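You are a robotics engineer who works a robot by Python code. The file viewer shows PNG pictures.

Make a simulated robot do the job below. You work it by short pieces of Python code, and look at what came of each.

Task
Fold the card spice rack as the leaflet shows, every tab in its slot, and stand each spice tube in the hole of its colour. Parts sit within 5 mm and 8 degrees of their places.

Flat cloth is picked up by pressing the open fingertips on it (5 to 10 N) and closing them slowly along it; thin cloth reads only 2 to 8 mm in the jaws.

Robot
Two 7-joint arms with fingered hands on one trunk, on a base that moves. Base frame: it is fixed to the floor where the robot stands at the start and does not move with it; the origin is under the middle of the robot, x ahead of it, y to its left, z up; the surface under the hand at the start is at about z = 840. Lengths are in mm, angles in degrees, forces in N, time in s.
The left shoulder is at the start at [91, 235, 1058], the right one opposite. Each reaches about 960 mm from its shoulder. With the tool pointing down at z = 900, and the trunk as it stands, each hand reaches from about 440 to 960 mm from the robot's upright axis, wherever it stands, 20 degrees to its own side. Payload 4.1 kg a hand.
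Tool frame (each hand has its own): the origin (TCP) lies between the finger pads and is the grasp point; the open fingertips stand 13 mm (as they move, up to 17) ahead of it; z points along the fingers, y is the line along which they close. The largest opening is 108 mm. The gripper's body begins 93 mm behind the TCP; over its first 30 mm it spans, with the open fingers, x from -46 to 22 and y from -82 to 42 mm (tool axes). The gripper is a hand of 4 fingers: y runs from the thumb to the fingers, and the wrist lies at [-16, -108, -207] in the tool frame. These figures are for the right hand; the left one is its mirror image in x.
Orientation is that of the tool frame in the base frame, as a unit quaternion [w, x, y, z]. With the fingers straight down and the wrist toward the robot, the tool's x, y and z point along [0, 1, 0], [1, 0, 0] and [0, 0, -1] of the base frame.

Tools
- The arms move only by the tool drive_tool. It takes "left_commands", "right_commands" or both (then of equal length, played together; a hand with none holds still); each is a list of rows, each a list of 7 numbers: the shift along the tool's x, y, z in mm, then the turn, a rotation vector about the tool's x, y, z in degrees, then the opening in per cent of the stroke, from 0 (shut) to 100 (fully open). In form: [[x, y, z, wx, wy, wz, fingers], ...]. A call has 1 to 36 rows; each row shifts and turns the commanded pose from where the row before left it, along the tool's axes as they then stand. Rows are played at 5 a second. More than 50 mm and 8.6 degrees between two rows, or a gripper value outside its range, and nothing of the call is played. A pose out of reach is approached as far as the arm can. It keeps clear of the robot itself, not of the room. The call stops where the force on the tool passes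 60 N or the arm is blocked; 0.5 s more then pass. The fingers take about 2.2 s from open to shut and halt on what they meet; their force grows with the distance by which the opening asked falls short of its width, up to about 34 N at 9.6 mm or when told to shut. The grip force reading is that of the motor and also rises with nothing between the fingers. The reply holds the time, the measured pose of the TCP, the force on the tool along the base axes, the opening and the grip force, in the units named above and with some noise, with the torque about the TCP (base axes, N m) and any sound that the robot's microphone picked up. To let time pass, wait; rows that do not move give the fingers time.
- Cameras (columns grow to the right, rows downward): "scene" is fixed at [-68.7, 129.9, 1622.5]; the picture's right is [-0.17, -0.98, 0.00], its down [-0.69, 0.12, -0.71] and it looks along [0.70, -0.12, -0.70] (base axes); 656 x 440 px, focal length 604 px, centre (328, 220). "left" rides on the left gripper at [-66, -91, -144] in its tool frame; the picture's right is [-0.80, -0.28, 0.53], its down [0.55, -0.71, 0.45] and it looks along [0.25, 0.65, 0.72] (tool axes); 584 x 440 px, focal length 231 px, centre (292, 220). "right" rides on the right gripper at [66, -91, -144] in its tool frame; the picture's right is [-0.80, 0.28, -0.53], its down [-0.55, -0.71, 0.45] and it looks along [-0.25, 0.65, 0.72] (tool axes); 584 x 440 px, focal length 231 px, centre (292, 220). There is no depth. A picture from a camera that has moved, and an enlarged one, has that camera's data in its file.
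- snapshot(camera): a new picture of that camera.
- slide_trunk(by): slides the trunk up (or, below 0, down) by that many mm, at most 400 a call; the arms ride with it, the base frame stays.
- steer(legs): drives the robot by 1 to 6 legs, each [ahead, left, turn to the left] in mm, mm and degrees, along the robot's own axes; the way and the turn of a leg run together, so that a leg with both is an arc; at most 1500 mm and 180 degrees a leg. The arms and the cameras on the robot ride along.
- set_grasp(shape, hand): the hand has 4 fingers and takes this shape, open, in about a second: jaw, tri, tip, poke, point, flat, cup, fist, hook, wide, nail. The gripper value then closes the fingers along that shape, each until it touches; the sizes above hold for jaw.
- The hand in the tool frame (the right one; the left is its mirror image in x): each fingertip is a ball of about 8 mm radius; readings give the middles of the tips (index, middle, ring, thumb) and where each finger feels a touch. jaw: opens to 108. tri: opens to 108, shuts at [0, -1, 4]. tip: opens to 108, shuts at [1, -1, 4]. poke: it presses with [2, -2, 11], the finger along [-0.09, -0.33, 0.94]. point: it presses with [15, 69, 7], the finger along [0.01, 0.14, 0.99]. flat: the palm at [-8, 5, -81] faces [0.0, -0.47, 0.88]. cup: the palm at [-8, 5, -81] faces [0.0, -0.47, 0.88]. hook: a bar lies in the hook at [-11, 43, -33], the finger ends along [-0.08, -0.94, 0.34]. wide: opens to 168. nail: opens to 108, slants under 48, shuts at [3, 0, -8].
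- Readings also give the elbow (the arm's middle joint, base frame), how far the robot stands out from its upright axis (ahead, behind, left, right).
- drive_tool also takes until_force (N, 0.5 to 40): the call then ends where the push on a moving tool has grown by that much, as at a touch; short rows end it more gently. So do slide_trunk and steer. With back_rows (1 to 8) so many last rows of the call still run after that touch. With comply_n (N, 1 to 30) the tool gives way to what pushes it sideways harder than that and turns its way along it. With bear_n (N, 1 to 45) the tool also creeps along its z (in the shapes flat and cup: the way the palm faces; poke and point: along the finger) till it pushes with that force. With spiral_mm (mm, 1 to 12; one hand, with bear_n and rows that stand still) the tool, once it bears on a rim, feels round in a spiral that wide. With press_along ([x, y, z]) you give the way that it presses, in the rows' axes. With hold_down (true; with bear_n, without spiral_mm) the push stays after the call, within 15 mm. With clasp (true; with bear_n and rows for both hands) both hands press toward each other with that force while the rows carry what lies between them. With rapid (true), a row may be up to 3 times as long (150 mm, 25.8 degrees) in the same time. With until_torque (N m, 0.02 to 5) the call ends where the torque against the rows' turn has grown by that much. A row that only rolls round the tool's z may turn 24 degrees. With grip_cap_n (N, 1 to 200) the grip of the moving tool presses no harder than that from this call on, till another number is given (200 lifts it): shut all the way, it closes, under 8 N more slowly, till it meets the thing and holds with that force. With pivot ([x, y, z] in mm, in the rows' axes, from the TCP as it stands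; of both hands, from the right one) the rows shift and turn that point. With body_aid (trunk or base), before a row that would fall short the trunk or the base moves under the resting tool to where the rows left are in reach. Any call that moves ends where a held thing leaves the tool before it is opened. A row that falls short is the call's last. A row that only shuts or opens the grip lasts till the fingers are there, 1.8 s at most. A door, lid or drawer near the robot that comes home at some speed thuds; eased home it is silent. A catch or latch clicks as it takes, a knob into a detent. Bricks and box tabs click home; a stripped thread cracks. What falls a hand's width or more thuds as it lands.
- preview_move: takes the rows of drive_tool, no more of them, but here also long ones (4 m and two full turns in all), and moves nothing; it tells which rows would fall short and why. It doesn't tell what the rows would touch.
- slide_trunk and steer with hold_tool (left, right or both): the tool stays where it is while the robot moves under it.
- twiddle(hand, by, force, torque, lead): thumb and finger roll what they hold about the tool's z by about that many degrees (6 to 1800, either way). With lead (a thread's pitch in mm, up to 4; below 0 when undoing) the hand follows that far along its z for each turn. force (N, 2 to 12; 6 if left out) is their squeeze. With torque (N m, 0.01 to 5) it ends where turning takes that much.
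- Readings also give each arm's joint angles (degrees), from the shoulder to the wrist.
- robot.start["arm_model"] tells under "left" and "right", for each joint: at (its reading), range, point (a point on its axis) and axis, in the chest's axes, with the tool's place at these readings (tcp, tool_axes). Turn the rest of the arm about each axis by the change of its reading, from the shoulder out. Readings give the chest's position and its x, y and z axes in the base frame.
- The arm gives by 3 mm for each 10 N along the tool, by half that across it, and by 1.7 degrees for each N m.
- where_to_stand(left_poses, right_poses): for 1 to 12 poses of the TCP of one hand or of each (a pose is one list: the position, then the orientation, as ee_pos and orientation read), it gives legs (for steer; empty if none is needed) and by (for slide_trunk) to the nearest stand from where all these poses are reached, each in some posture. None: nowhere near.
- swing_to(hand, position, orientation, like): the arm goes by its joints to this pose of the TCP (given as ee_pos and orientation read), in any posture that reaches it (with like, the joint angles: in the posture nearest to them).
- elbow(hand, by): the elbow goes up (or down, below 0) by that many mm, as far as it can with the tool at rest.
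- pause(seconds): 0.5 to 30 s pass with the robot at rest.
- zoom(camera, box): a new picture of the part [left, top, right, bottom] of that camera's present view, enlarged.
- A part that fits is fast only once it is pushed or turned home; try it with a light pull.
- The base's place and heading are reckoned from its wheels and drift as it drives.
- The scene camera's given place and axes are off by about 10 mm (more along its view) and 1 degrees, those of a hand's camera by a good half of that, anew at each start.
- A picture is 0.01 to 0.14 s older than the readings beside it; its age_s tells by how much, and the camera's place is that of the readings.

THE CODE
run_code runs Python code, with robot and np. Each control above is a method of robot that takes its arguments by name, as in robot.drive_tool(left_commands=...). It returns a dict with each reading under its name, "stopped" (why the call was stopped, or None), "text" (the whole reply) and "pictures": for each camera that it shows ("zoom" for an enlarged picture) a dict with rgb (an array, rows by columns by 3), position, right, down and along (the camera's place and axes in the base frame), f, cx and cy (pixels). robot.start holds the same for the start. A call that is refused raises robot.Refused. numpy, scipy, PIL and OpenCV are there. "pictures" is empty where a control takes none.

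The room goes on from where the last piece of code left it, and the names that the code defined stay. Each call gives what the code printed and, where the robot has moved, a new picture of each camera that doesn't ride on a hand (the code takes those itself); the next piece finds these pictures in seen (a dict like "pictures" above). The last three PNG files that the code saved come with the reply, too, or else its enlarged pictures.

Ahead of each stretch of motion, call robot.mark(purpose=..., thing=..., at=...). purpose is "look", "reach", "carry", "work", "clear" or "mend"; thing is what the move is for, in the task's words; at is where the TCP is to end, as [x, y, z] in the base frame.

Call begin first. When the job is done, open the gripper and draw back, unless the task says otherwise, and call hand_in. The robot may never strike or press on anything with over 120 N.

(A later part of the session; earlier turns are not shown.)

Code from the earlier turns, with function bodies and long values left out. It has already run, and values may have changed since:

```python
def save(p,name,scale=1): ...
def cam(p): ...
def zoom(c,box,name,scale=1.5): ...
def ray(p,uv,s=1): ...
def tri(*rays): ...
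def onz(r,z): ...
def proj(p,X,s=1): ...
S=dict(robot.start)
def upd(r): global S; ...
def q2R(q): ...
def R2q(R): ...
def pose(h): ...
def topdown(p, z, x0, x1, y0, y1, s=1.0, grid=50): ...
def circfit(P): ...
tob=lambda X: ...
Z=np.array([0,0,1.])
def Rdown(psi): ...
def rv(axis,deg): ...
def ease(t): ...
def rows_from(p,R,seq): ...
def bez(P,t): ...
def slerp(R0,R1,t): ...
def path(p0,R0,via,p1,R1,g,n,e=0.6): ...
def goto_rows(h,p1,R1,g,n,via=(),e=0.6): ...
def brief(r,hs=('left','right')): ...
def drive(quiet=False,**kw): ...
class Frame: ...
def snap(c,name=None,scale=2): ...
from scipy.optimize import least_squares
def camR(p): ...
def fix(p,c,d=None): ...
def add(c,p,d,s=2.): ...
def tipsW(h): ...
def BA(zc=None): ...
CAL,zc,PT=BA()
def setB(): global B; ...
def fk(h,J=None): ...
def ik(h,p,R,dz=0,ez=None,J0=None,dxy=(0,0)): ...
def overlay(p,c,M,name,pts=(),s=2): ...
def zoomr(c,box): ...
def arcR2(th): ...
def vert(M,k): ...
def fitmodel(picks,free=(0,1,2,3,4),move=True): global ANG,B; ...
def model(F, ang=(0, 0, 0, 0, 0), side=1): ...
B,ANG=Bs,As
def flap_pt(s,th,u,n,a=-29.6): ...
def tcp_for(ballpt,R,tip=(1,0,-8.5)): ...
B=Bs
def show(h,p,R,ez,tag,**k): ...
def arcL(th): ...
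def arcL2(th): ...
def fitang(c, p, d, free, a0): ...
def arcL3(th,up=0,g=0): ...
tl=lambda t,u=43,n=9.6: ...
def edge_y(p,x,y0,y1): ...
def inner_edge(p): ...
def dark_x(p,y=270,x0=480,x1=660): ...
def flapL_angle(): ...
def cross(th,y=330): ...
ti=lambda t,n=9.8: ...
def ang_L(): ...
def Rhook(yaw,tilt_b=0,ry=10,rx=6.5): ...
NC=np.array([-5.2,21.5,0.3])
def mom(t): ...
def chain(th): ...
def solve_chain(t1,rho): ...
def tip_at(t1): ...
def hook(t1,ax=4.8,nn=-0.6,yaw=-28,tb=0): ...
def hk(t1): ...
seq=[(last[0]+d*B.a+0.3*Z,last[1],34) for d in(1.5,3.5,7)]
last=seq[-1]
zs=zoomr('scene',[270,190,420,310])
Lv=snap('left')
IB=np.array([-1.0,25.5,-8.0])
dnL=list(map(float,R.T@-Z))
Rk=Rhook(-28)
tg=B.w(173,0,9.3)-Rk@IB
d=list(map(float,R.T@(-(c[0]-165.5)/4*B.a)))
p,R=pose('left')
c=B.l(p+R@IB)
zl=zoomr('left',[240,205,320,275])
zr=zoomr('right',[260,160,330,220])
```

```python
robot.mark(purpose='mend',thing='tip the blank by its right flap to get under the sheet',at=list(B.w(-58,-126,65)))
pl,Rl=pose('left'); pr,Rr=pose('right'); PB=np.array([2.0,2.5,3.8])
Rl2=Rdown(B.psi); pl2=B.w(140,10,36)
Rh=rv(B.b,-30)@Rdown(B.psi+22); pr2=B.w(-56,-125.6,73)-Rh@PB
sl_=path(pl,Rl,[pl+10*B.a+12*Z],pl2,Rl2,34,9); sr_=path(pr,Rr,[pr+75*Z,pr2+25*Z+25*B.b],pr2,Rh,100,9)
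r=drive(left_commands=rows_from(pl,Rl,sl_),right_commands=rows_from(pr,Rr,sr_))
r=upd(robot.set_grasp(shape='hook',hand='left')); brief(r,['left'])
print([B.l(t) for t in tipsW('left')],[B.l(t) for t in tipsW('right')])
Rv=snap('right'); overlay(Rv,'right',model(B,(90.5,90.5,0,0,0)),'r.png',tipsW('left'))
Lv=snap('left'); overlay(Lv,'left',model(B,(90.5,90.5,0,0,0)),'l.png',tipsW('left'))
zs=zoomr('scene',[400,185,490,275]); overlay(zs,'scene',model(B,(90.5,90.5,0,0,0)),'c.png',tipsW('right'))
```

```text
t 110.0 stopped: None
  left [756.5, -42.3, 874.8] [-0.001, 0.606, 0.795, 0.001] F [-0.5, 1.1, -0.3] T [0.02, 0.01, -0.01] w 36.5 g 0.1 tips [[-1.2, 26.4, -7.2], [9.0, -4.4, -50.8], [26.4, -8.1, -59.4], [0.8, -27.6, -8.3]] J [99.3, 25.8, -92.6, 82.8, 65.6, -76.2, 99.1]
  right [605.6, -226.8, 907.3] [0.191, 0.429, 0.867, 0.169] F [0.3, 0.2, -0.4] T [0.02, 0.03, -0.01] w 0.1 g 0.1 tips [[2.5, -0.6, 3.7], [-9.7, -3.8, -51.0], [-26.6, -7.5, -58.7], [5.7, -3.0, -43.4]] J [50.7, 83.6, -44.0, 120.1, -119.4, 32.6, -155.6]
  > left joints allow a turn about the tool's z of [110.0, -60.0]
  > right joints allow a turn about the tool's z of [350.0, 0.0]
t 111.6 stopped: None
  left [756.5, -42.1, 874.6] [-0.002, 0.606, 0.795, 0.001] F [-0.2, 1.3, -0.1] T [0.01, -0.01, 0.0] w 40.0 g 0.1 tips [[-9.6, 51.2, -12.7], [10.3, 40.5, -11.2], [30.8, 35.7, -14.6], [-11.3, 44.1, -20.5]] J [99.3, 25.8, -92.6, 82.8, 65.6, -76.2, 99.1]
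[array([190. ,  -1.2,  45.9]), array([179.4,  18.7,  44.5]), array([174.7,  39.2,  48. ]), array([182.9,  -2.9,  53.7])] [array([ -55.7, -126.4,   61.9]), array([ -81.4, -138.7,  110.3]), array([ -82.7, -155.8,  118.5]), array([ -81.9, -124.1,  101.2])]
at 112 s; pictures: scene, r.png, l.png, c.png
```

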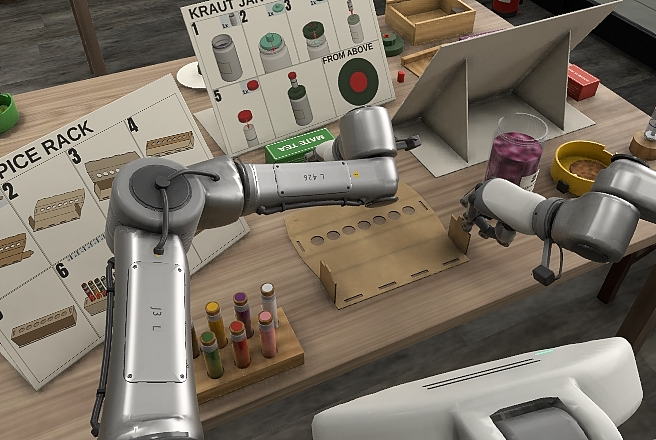

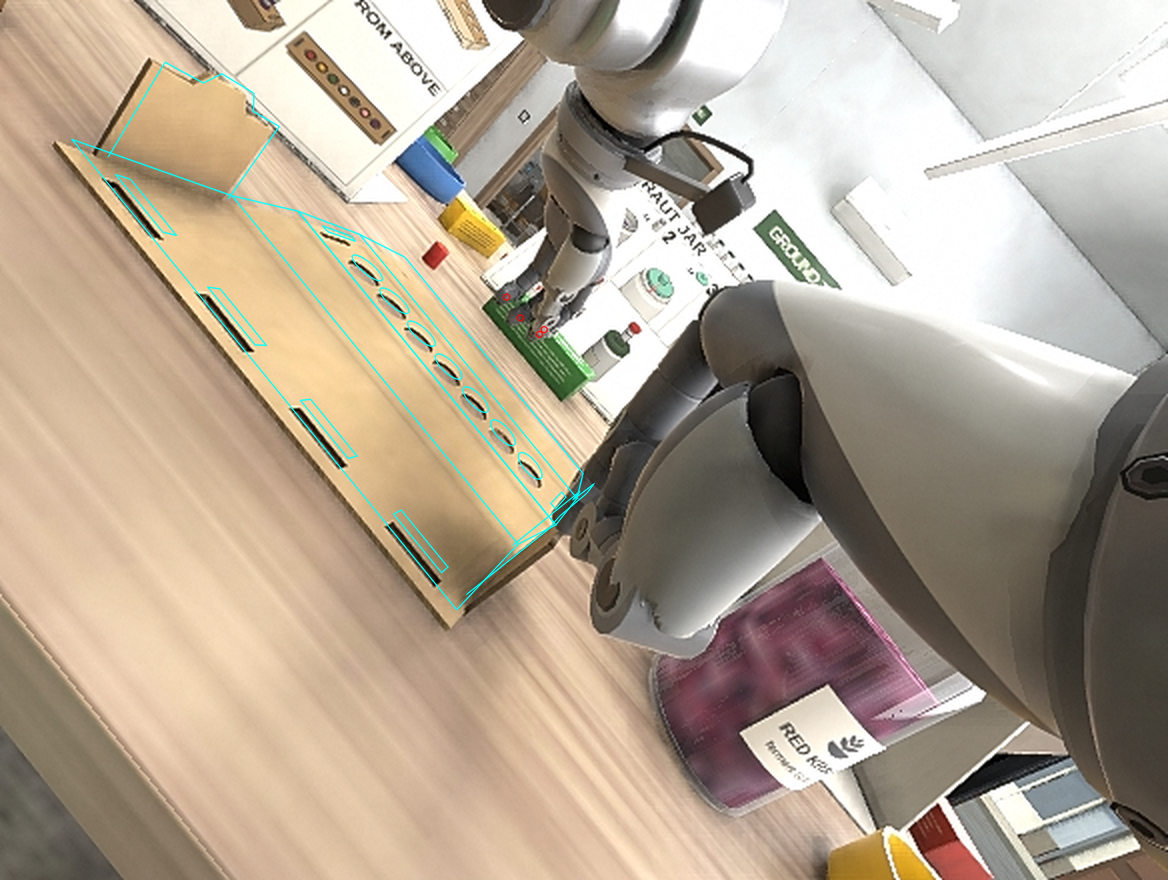

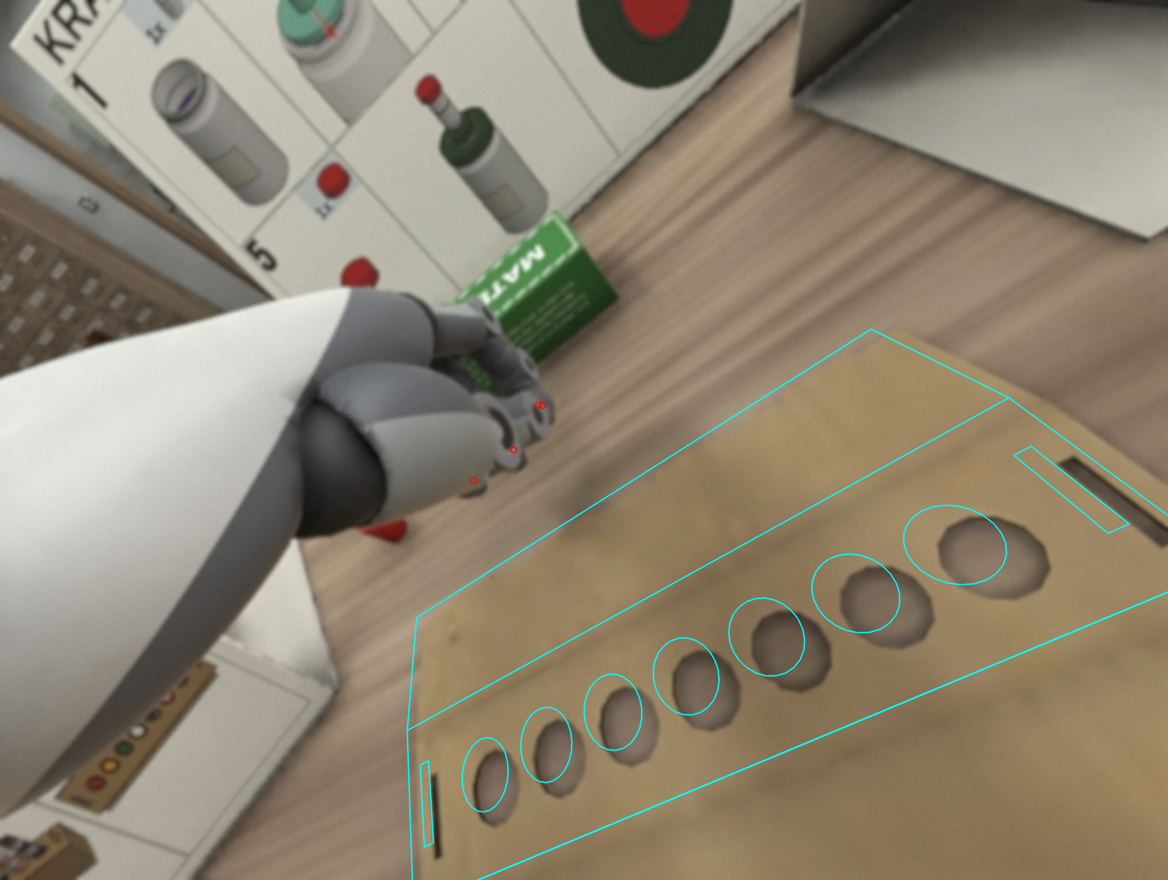

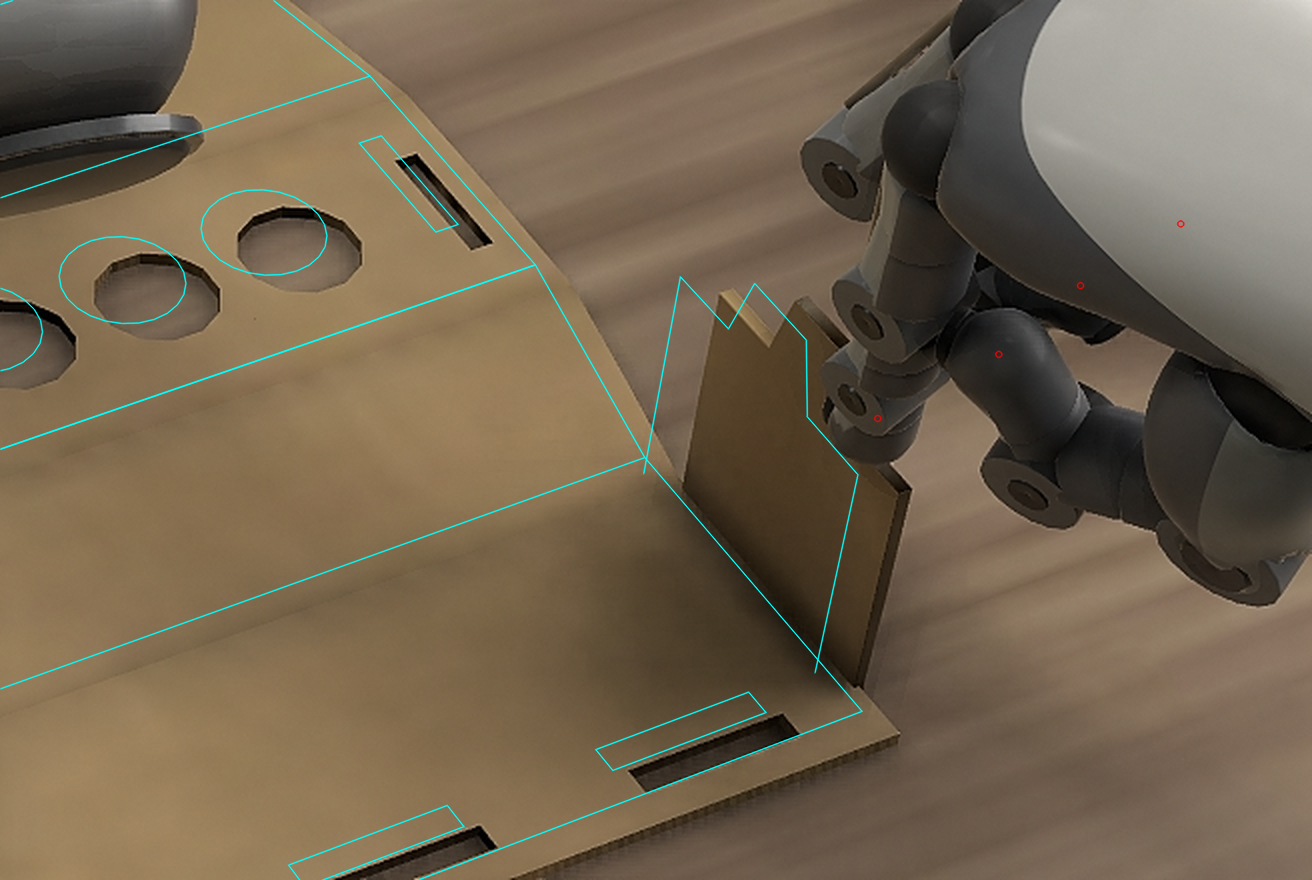

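```python
ANG[2:]=0
fitmodel([('scene',zs,{'FR':(900,735),'s30':(627,771),'s31':(646,792),'s32':(801,734),'s33':(783,714),'H6':(299,249),'H5':(157,296),'Ron':(902,494),'Rof':(718,296),'Rtbf':(767,349),'Rttf':(794,303)}),
 ('right',Rv,{'FL':(57,142),'FR':(451,624),'Lon':(155,63),'Lof':(270,130)}),
 ('left',Lv,{'FEr':(894,330),'H6':(993,557),'H5':(887,607),'H4':(791,651),'H3':(706,690),'H2':(629,726),'H1':(560,758),'H0':(496,788)})],free=(0,1,4))
fitang('scene',zs,{'FR':(900,735),'s30':(627,771),'s31':(646,792),'s32':(801,734),'s33':(783,714),'H6':(299,249),'H5':(157,296),'Ron':(902,494),'Rof':(718,296),'Rtbf':(767,349),'Rttf':(794,303)},(1,),ANG)
print([B.l(t) for t in tipsW('right')])
zr=zoomr('right',[205,230,315,320]); overlay(zr,'right',model(B,ANG),'a.png',tipsW('right'))
```

```text
B [619.6 -93.5 841.3] 15.35 ang [91.5 90.9  0.   0.   1.8] res mm [ 0.6 -0.3  1.6 -0.1  1.2 -0.   1.   0.   1.1 -0.1  0.8  0.   0.8  0.1 -0.6  0.5  0.5  0.2  0.3  0.1  0.2  0.2  0.6 -1.8  1.   1.1  0.2 -1.   3.4 -1.4  1.2
  0.  -2.   0.3 -1.6 -0.  -0.8 -0.  -0.6  0.2 -0.4  0.1 -0.6  0.4 -0.3  0.2]
ang [89.9] cam [ 0.8  0.4  0.4  0.   0.  -0.1] res [-0.5 -0.2  0.5  0.   0.2  0.   0.   0.1  0.1 -0.  -0.1 -0.  -0.2  0.  -0.8  0.3  0.3 -0.   0.2 -0.1  0.3 -0.1]
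[array([ -48.3, -122.8,   61.9]), array([ -73.9, -135.2,  110.3]), array([ -75.2, -152.2,  118.5]), array([ -74.5, -120.6,  101.2])]
at 112 s; pictures: a.png
```

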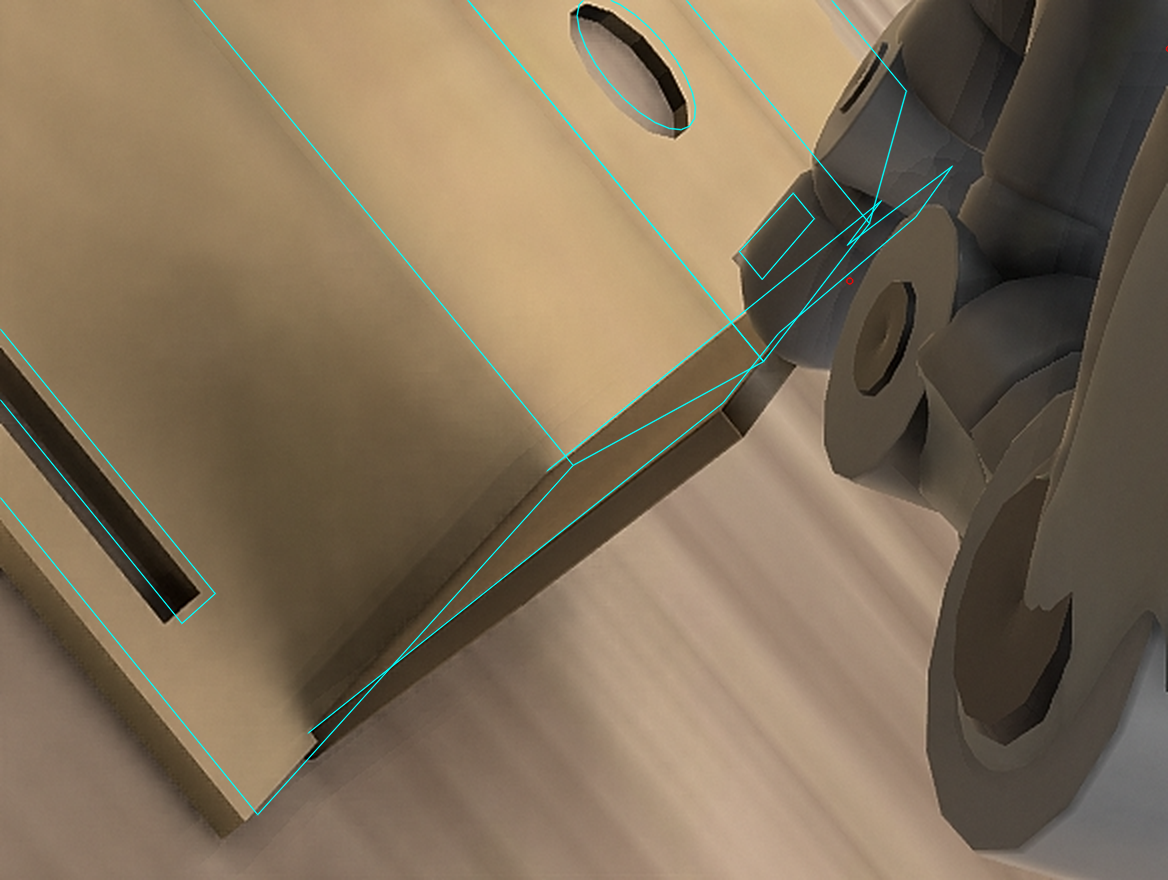

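```python
robot.mark(purpose='reach',thing='far edge of the sheet and shoulder of the right flap',at=list(B.w(-60,-126,57)))
r=upd(robot.set_grasp(shape='nail',hand='left'))
CP=np.array([3.5,2,10.5]); IB=np.array([-1.0,30,-8.0])
Rk=Rdown(B.psi-20)@rv([0,1,0],-5)@rv([1,0,0],19); pk=B.w(175,0,17)-Rk@IB
pl,Rl=pose('left'); pr,Rr=pose('right'); pr2=B.w(-55.3,-125.6,54)-Rr@CP
sl_=path(pl,Rl,[pk+14*Z],pk,Rk,41,7); sr_=path(pr,Rr,[pr2+3*Z],pr2,Rr,100,7)
r=drive(left_commands=rows_from(pl,Rl,sl_),right_commands=rows_from(pr,Rr,sr_))
p,R=pose('right'); print(B.l(p+R@CP),[B.l(t) for t in tipsW('left')])
zr=zoomr('right',[215,230,315,310]); overlay(zr,'right',model(B,ANG),'a.png',tipsW('right')+[p+R@CP])
zs=zoomr('scene',[430,200,500,260]); overlay(zs,'scene',model(B,ANG),'c.png',tipsW('right')+[p+R@CP])
```

```text
t 114.4 stopped: None
  left [757.9, -42.3, 860.8] [-0.092, 0.727, 0.665, -0.144] F [-0.2, 0.5, 0.1] T [0.01, -0.02, -0.02] w 45.4 g 0.0 tips [[0.3, 28.8, -6.6], [9.9, -3.2, -52.4], [25.8, -8.7, -60.7], [1.8, -30.8, -9.5]] J [94.9, 24.3, -82.4, 66.4, 86.8, -70.5, 59.3]
  right [595.4, -235.5, 904.8] [0.191, 0.427, 0.867, 0.169] F [-0.6, 0.2, -0.5] T [0.01, 0.01, 0.02] w 0.1 g 0.1 tips [[2.5, -0.6, 3.7], [-9.7, -3.8, -51.0], [-26.6, -7.5, -58.7], [5.9, -3.2, -44.6]] J [49.1, 85.8, -43.7, 121.5, -119.3, 31.0, -155.2]
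  > left joints allow a turn about the tool's z of [60.0, -50.0]
  > right joints allow a turn about the tool's z of [350.0, 0.0]
[ -55.3 -126.6   54.6] [array([174.5,   2.9,  16.3]), array([164.9,  21.4,  69. ]), array([168.2,  38. ,  77.2]), array([123.5,  24.7,  38.3])]
at 114 s; pictures: scene, a.png, c.png
```

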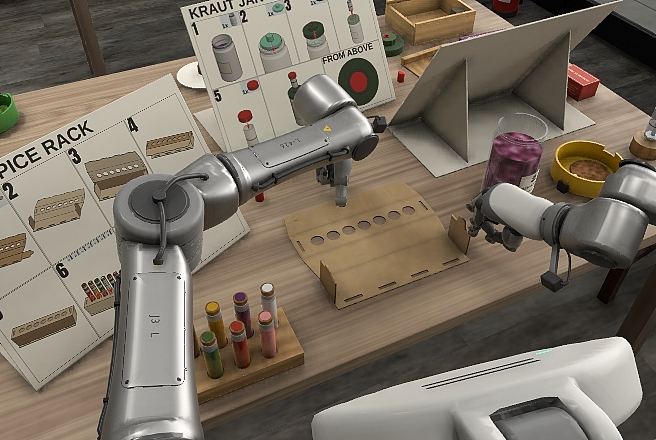

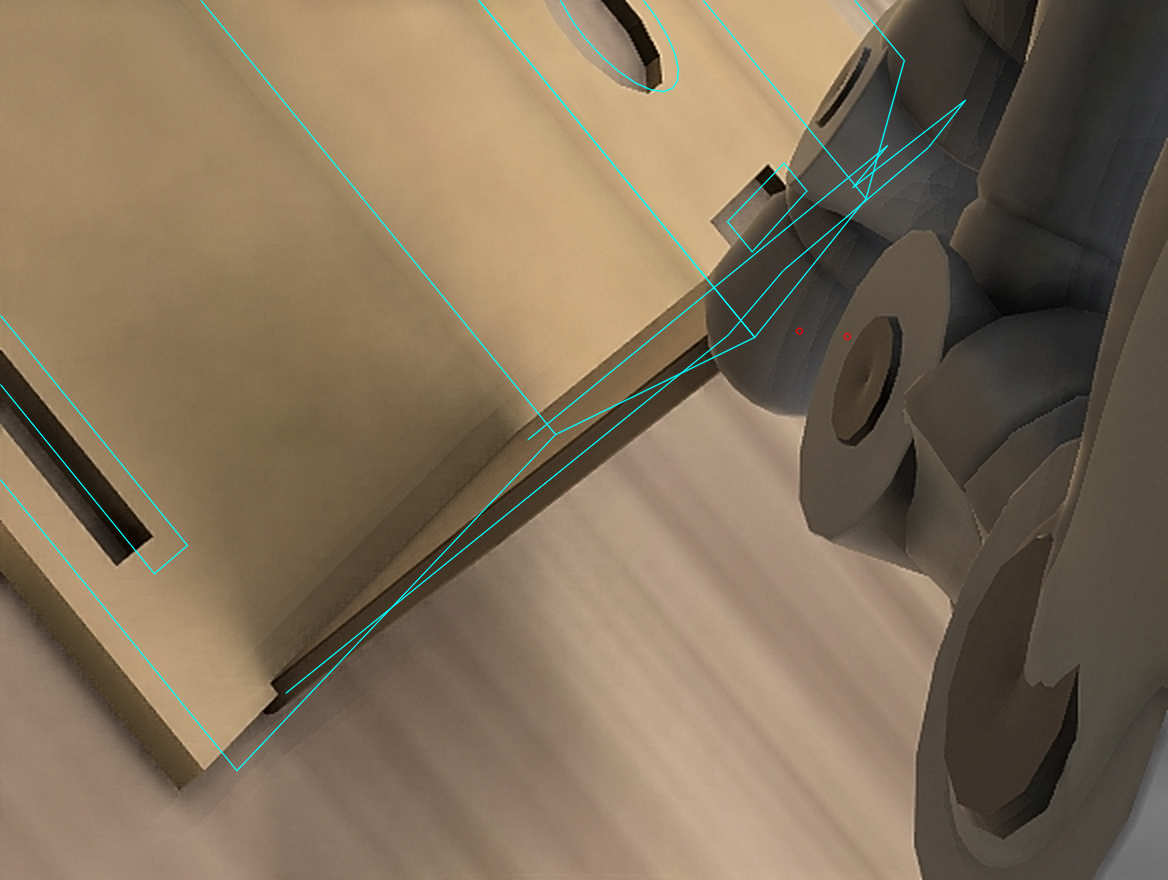

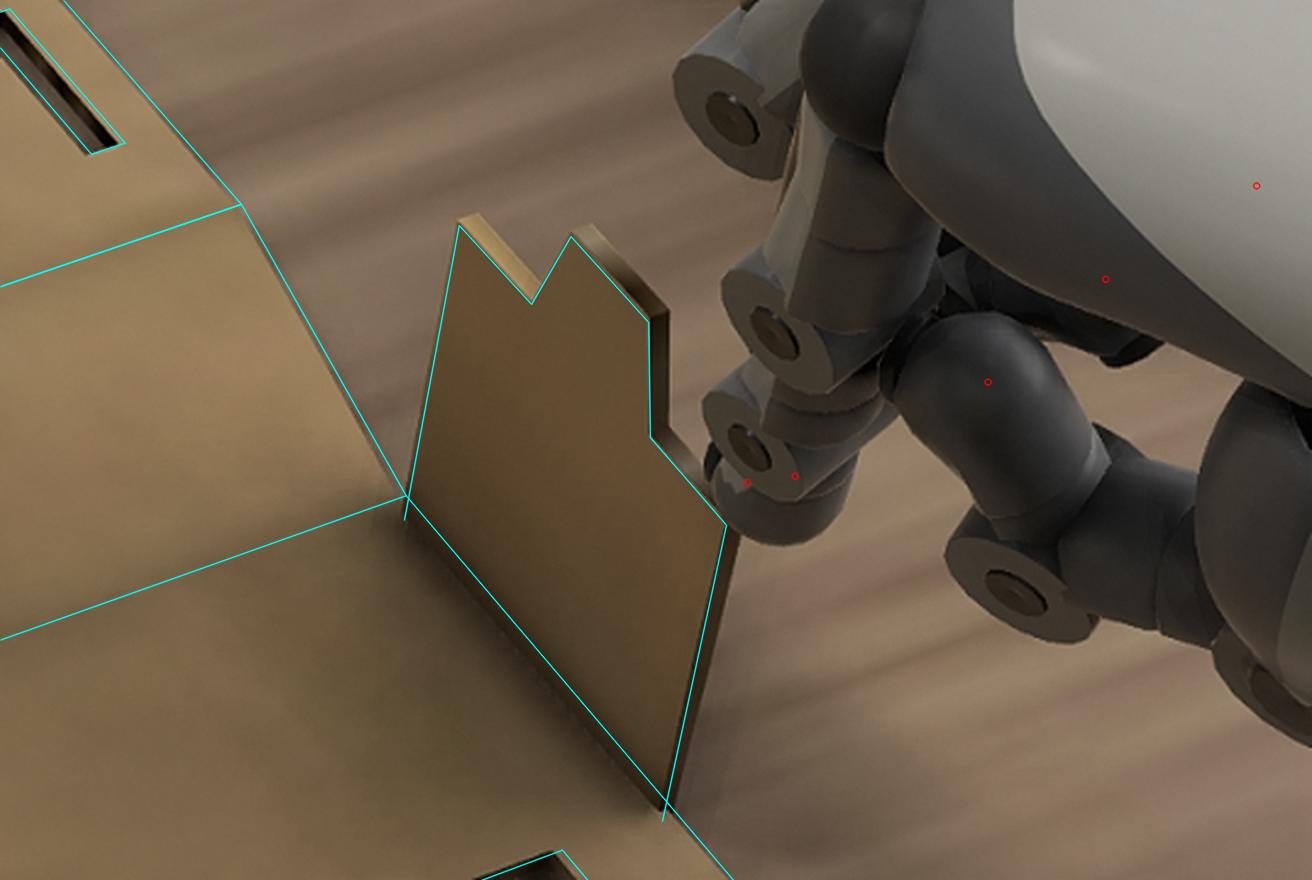

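```python
def camfit(c,p,d,ang):
    M=model(B,ang)
    def res(x):
        q=fix(p,c,CAL[c]+x); o=[]
        for k,uv in d.items():
            X=vert(M,k); o+=list((proj(q,X,2)-uv)*np.linalg.norm(X-q['position'])/q['f']/2)
        return np.r_[o,x[:3]*0.15,x[3:6]*1.0]
    s=least_squares(res,np.zeros(6)); print('cam',s.x,'res',s.fun[:-6]); return fix(p,c,CAL[c]+s.x)
ANG[1]=90
qr=camfit('right',zr,{'FR':(203,769),'s32':(117,565),'s33':(153,537)},ANG)
qs=camfit('scene',zs,{'Rof':(457,221),'Rtbf':(530,302),'Rttf':(572,234),'Rttn':(650,319),'Rtbn':(651,436)},ANG)
x,e=tri(ray(qr,(812,309),2),ray(qs,(783,476),2)); print(B.l(x),e)
p,R=pose('right'); print('ball in tool',R.T@(x-p))
```

```text
cam [ 1.6  0.8  1.7 -0.1  0.2 -0.1] res [-0.1 -0.3  0.2  0.2  0.   0.1]
cam [-0.  -0.2  0.4 -0.   0.   0. ] res [ 0.2  0.2  0.1 -0.  -0.  -0.1 -0.   0.  -0.2 -0.1]
[ -60.8 -127.2   60.3] [np.float64(0.08344666348414442), np.float64(0.08344666348422795)]
ball in tool [ 3.6 -0.   2.8]
at 114 s; pictures: none, as the robot has not moved
```

```python
robot.mark(purpose='work',thing='tip the blank up by its right flap',at=list(B.w(-66,-126,57)))
PB=np.array([3.6,0,2.8])
p,R=pose('right'); dnR=list(map(float,R.T@-Z))
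r=drive(right_commands=rows_from(p,R,[(p+3.5*B.a+0.8*B.b+0.5*Z,R,100),(p+6.3*B.a+1.5*B.b,R,100)]),quiet=True)
r=drive(right_commands=[[0,0,0,0,0,0,100]]*4,bear_n=7,press_along=dnR,hold_down=True)
p,R=pose('right'); print(B.l(p+R@PB))
d=list(map(float,R.T@(-1.6*B.a)))
r=drive(right_commands=[d+[0,0,0,100]]*4+[[0,0,0,0,0,0,100]],bear_n=7,press_along=dnR,hold_down=True)
p,R=pose('right'); print(B.l(p+R@PB),S['left_ft_force'])
Rv=zoomr('right',[130,100,330,330]); overlay(Rv,'right',model(B,ANG),'a.png',tipsW('left'))
zs=zoomr('scene',[275,170,495,315]); overlay(zs,'scene',model(B,ANG),'c.png',tipsW('left'))
```

```text
t 116.2 stopped: None
  right [600.4, -231.1, 899.6] [0.192, 0.428, 0.867, 0.17] F [-0.2, -0.2, 5.8] T [0.02, 0.01, 0.01] w 0.1 g 0.1 tips [[2.3, 0.7, 3.9], [-9.7, -3.8, -51.0], [-26.6, -7.5, -58.7], [5.9, -3.2, -44.6]] J [49.1, 84.4, -43.8, 120.9, -120.6, 31.3, -155.0]
  > left_mean force [0.29, 0.08, -0.18]
  > right_mean force [-0.44, -0.22, 3.12]
  > right_still pressing with 7
  > right_touch [[2.7, 0.7, 8.9], None, None, None]
  > right joints allow a turn about the tool's z of [350.0, 0.0]
[ -54.8 -124.3   55.2]
t 117.8 stopped: None
  right [594.1, -233.0, 899.9] [0.192, 0.428, 0.866, 0.171] F [2.5, 0.5, 7.4] T [0.04, -0.05, 0.0] w 0.1 g 0.0 tips [[2.3, 3.4, 3.5], [-9.7, -3.8, -51.0], [-26.6, -7.5, -58.7], [5.9, -3.2, -44.6]] J [48.3, 85.2, -43.2, 121.9, -121.1, 31.0, -154.0]
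  > right_still pressing with 7
  > right_touch [[2.7, 1.7, 8.0], None, None, None]
  > right joints allow a turn about the tool's z of [350.0, 0.0]
[ -61.4 -124.5   55.5] [0.2, 0.3, -0.6]
at 118 s; pictures: scene, a.png, c.png
```

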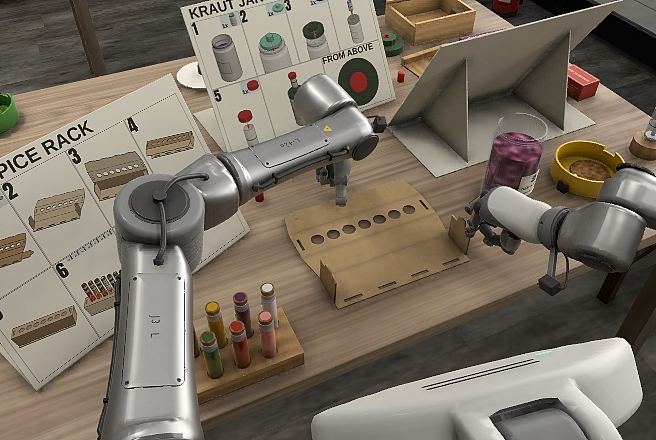

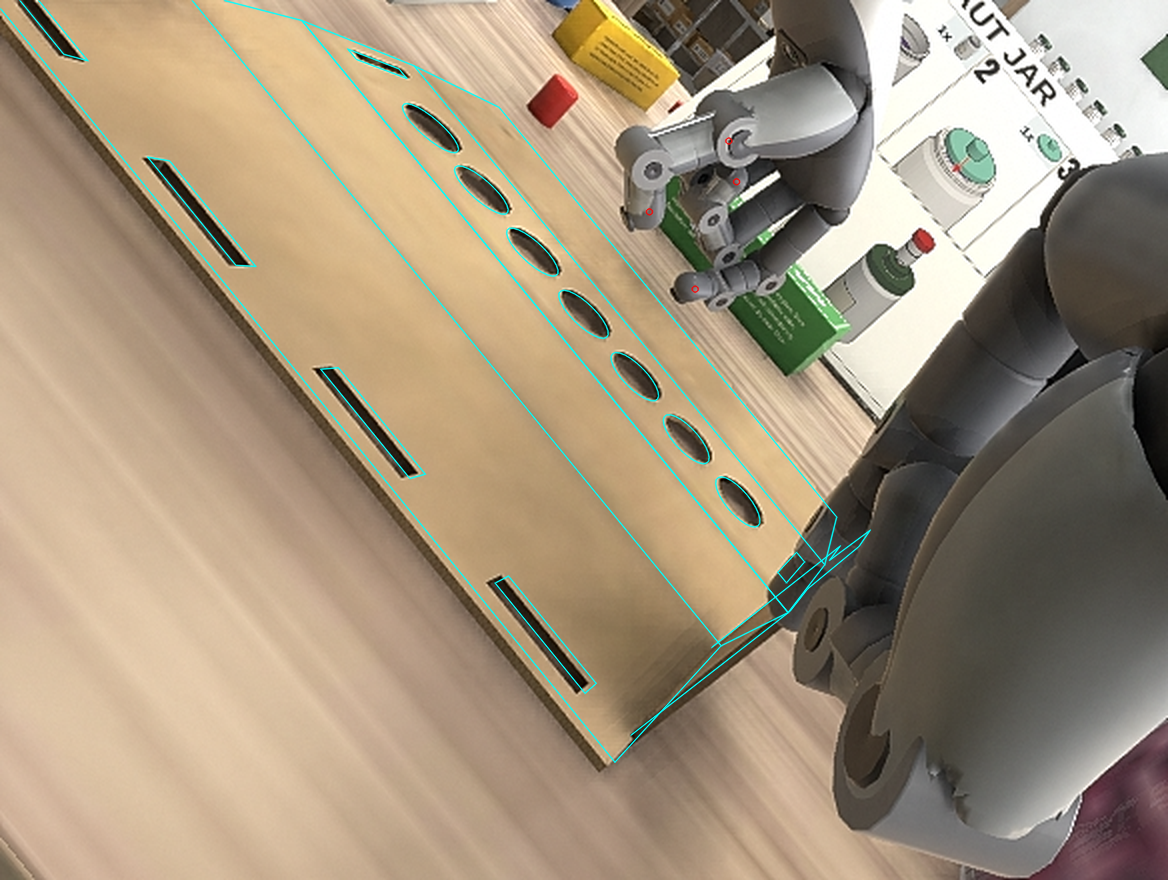

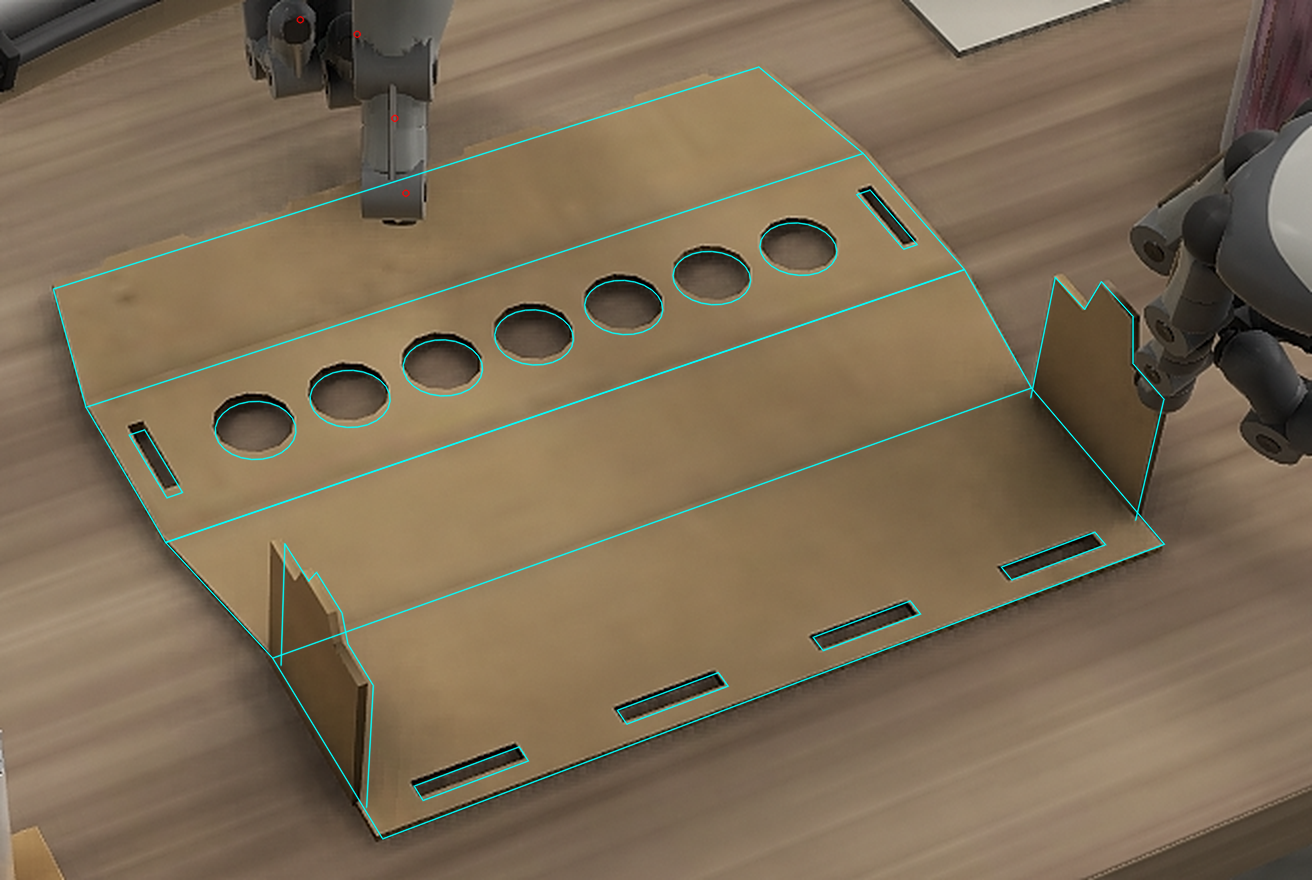

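```python
d=list(map(float,R.T@(-1.5*B.a)))
r=drive(right_commands=[d+[0,0,0,100]]*4+[[0,0,0,0,0,0,100]],bear_n=7,press_along=dnR,hold_down=True)
p,R=pose('right'); print(B.l(p+R@PB),S['left_ft_force'])
Rv=zoomr('right',[170,100,290,200]); overlay(Rv,'right',model(B,ANG),'a.png',tipsW('left'))
zs=zoomr('scene',[275,170,495,315]); overlay(zs,'scene',model(B,ANG),'c.png',tipsW('left'))
```

```text
t 119.4 stopped: None
  right [589.8, -235.0, 893.8] [0.19, 0.429, 0.867, 0.169] F [-0.1, -0.2, 0.2] T [-0.01, -0.02, 0.0] w 0.1 g 0.0 tips [[3.8, -0.8, 2.5], [-9.7, -3.8, -51.0], [-26.6, -7.5, -58.7], [5.7, -2.5, -43.7]] J [47.4, 85.8, -43.0, 122.8, -121.8, 30.9, -153.2]
  > right_still pressing with 7
  > right joints allow a turn about the tool's z of [350.0, 0.0]
[ -66.1 -125.3   49.4] [-0.3, 0.0, 0.5]
at 119 s; pictures: scene, a.png, c.png
```

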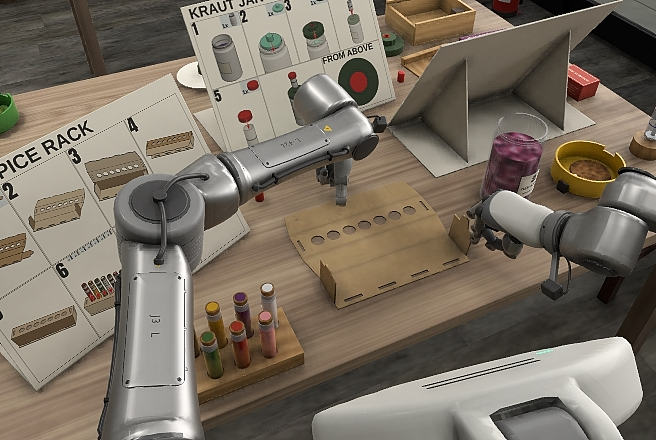

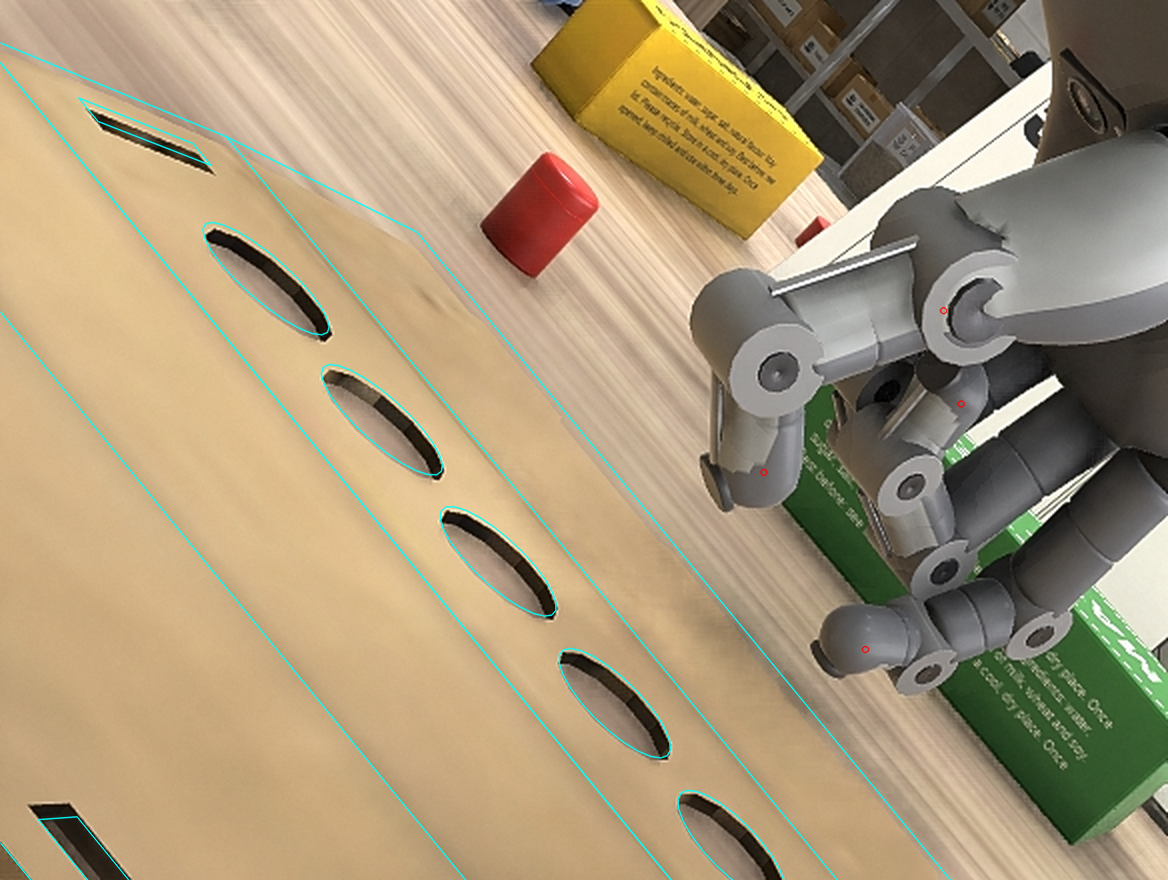

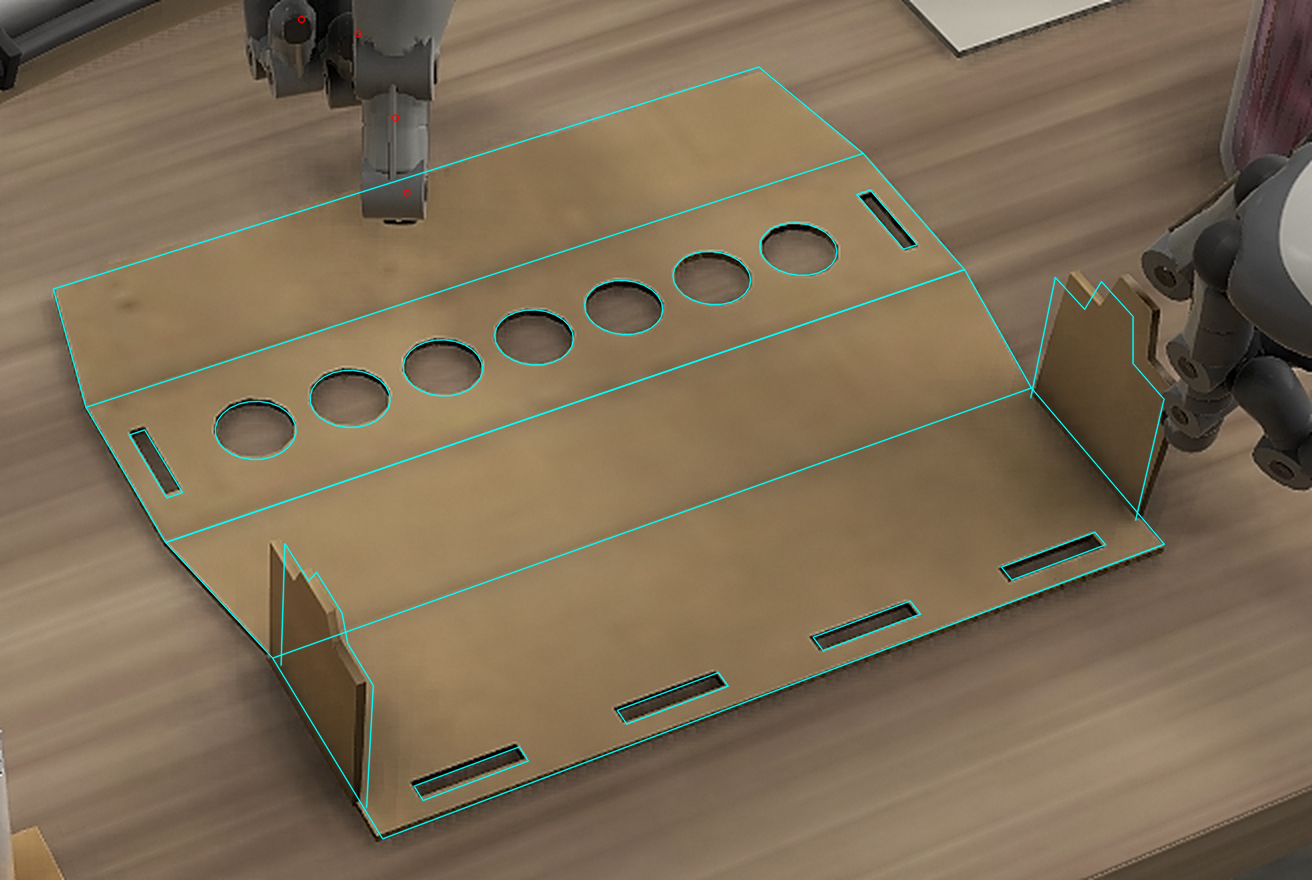

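```python
robot.mark(purpose='mend',thing='pinch the right flap to tip the blank',at=list(B.w(-29.7,-129,38)))
p,R=pose('right'); RR=Rdown(B.psi)
r=drive(right_commands=rows_from(p,R,path(p,R,[p-10*B.a+6*Z,B.w(-62,-128,90)],B.w(-32,-128,88),RR,100,8)))
r=upd(robot.set_grasp(shape='tip',hand='right')); brief(r,['right'])
zs=zoomr('scene',[400,185,490,275]); overlay(zs,'scene',model(B,(90.5,84,0,0,0)),'c.png',tipsW('right'))
zr=zoomr('right',[170,190,340,350]); overlay(zr,'right',model(B,(90.5,84,0,0,0)),'a.png',tipsW('right'))
```

```text
t 121.5 stopped: None
  right [622.1, -225.7, 929.8] [0.0, 0.606, 0.796, -0.001] F [0.0, 0.4, -0.2] T [0.02, -0.03, 0.02] w 0.1 g 0.2 tips [[3.6, 0.3, 2.9], [-9.7, -3.8, -51.0], [-26.6, -7.5, -58.7], [5.8, -3.5, -44.8]] J [69.5, 70.6, -48.3, 104.8, -104.8, 73.4, -145.2]
  > right joints allow a turn about the tool's z of [340.0, -20.0]
t 122.4 stopped: None
  right [622.0, -225.6, 929.9] [0.001, 0.606, 0.796, -0.001] F [-0.7, -0.4, 0.1] T [0.01, 0.0, 0.01] w 103.2 g 0.0 tips [[-0.5, 58.5, 4.3], [-9.7, -3.8, -51.0], [-26.6, -7.5, -58.7], [-7.5, -57.0, 3.5]] J [69.5, 70.6, -48.3, 104.9, -105.0, 73.3, -145.2]
at 122 s; pictures: scene, c.png, a.png
```

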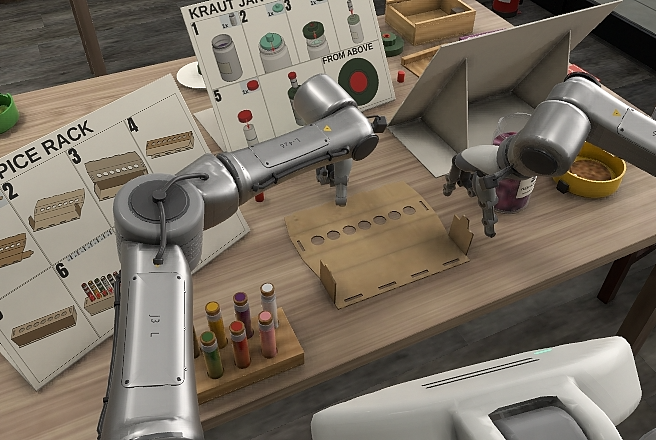

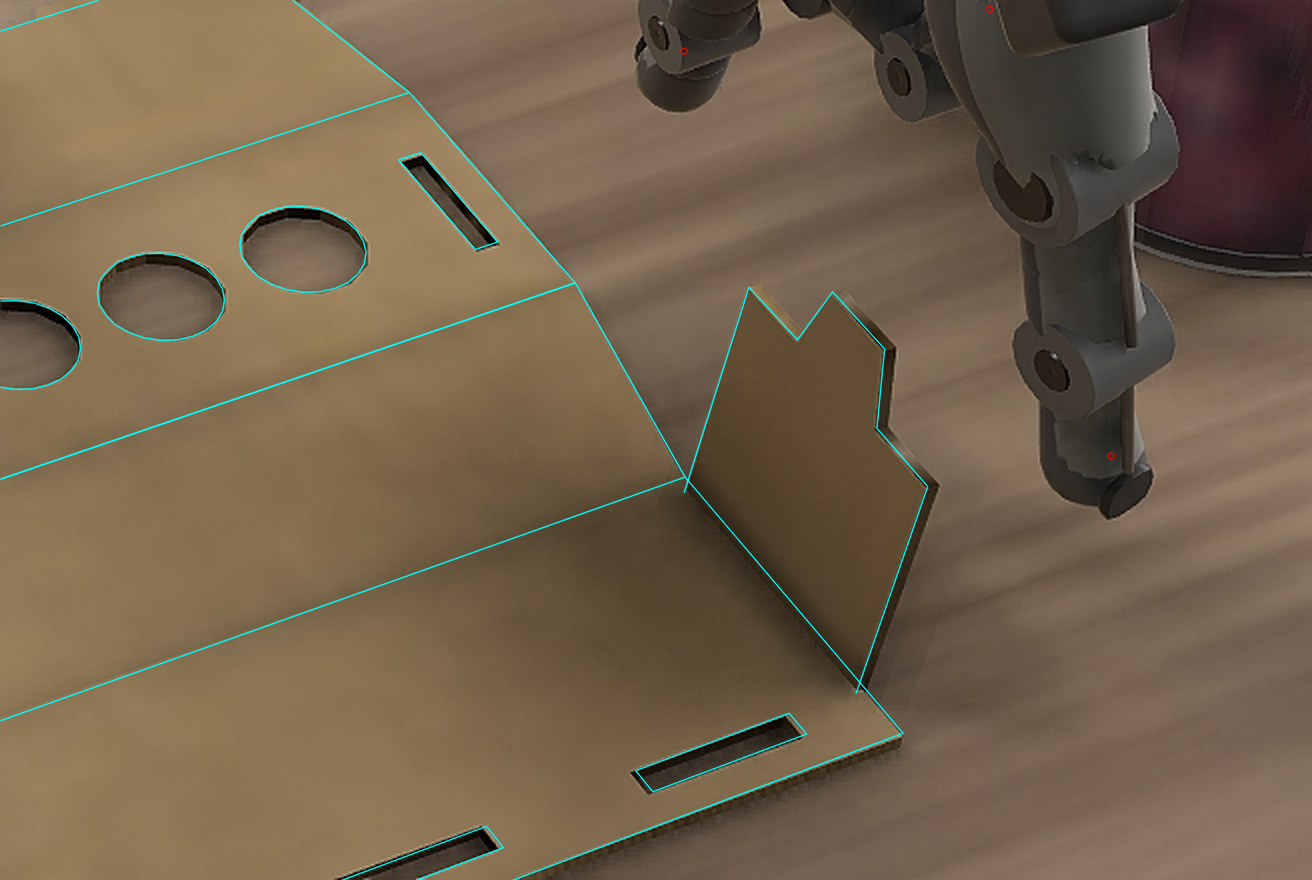

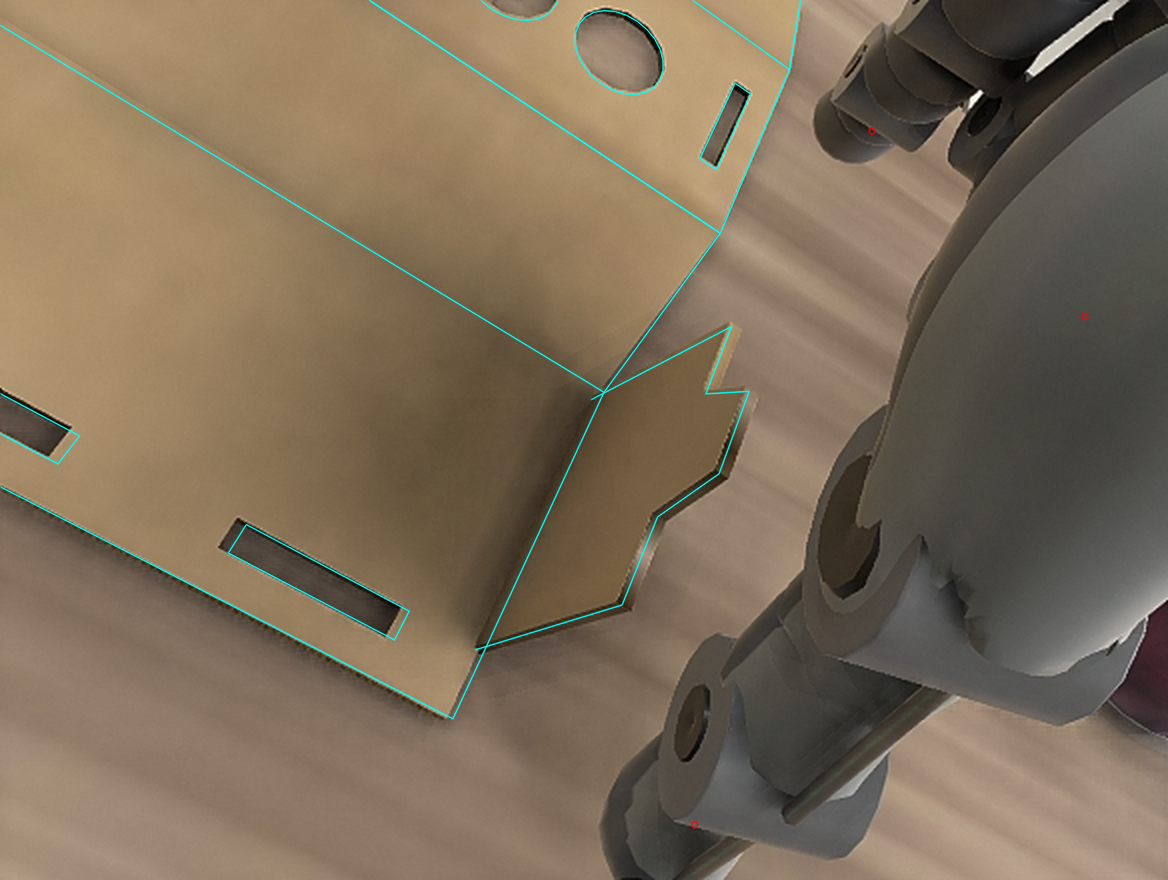

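```python
ANG[1]=84.3
RR=Rdown(B.psi-2.7); MID=np.array([-1.3,0,4.0]); tg=B.w(-29.7,-128.8,38)-RR@MID
p,R=pose('right')
r=drive(right_commands=rows_from(p,R,path(p,R,[],tg,RR,62,6)))
print([B.l(t) for t in tipsW('right')])
zr=zoomr('right',[220,190,350,350]); overlay(zr,'right',model(B,ANG),'a.png',tipsW('right'))
zs=zoomr('scene',[420,185,510,275]); overlay(zs,'scene',model(B,ANG),'c.png',tipsW('right'))
```

```text
t 124.1 stopped: None
  right [623.9, -224.1, 883.4] [0.001, 0.624, 0.781, -0.001] F [-0.1, -0.4, 0.4] T [-0.01, 0.04, 0.01] w 68.7 g 0.1 tips [[0.4, 41.2, 5.6], [-9.3, -4.4, -49.7], [-27.1, -7.8, -60.0], [-3.5, -41.0, 2.8]] J [66.1, 69.3, -50.3, 106.6, -110.8, 71.1, -140.0]
  > right joints allow a turn about the tool's z of [140.0, -20.0]
[array([  10.7, -128.6,   36.4]), array([ -35.3, -136.1,   91.8]), array([ -39.5, -153.7,  102.1]), array([ -71.6, -128.7,   39.3])]
at 124 s; pictures: scene, a.png, c.png
```

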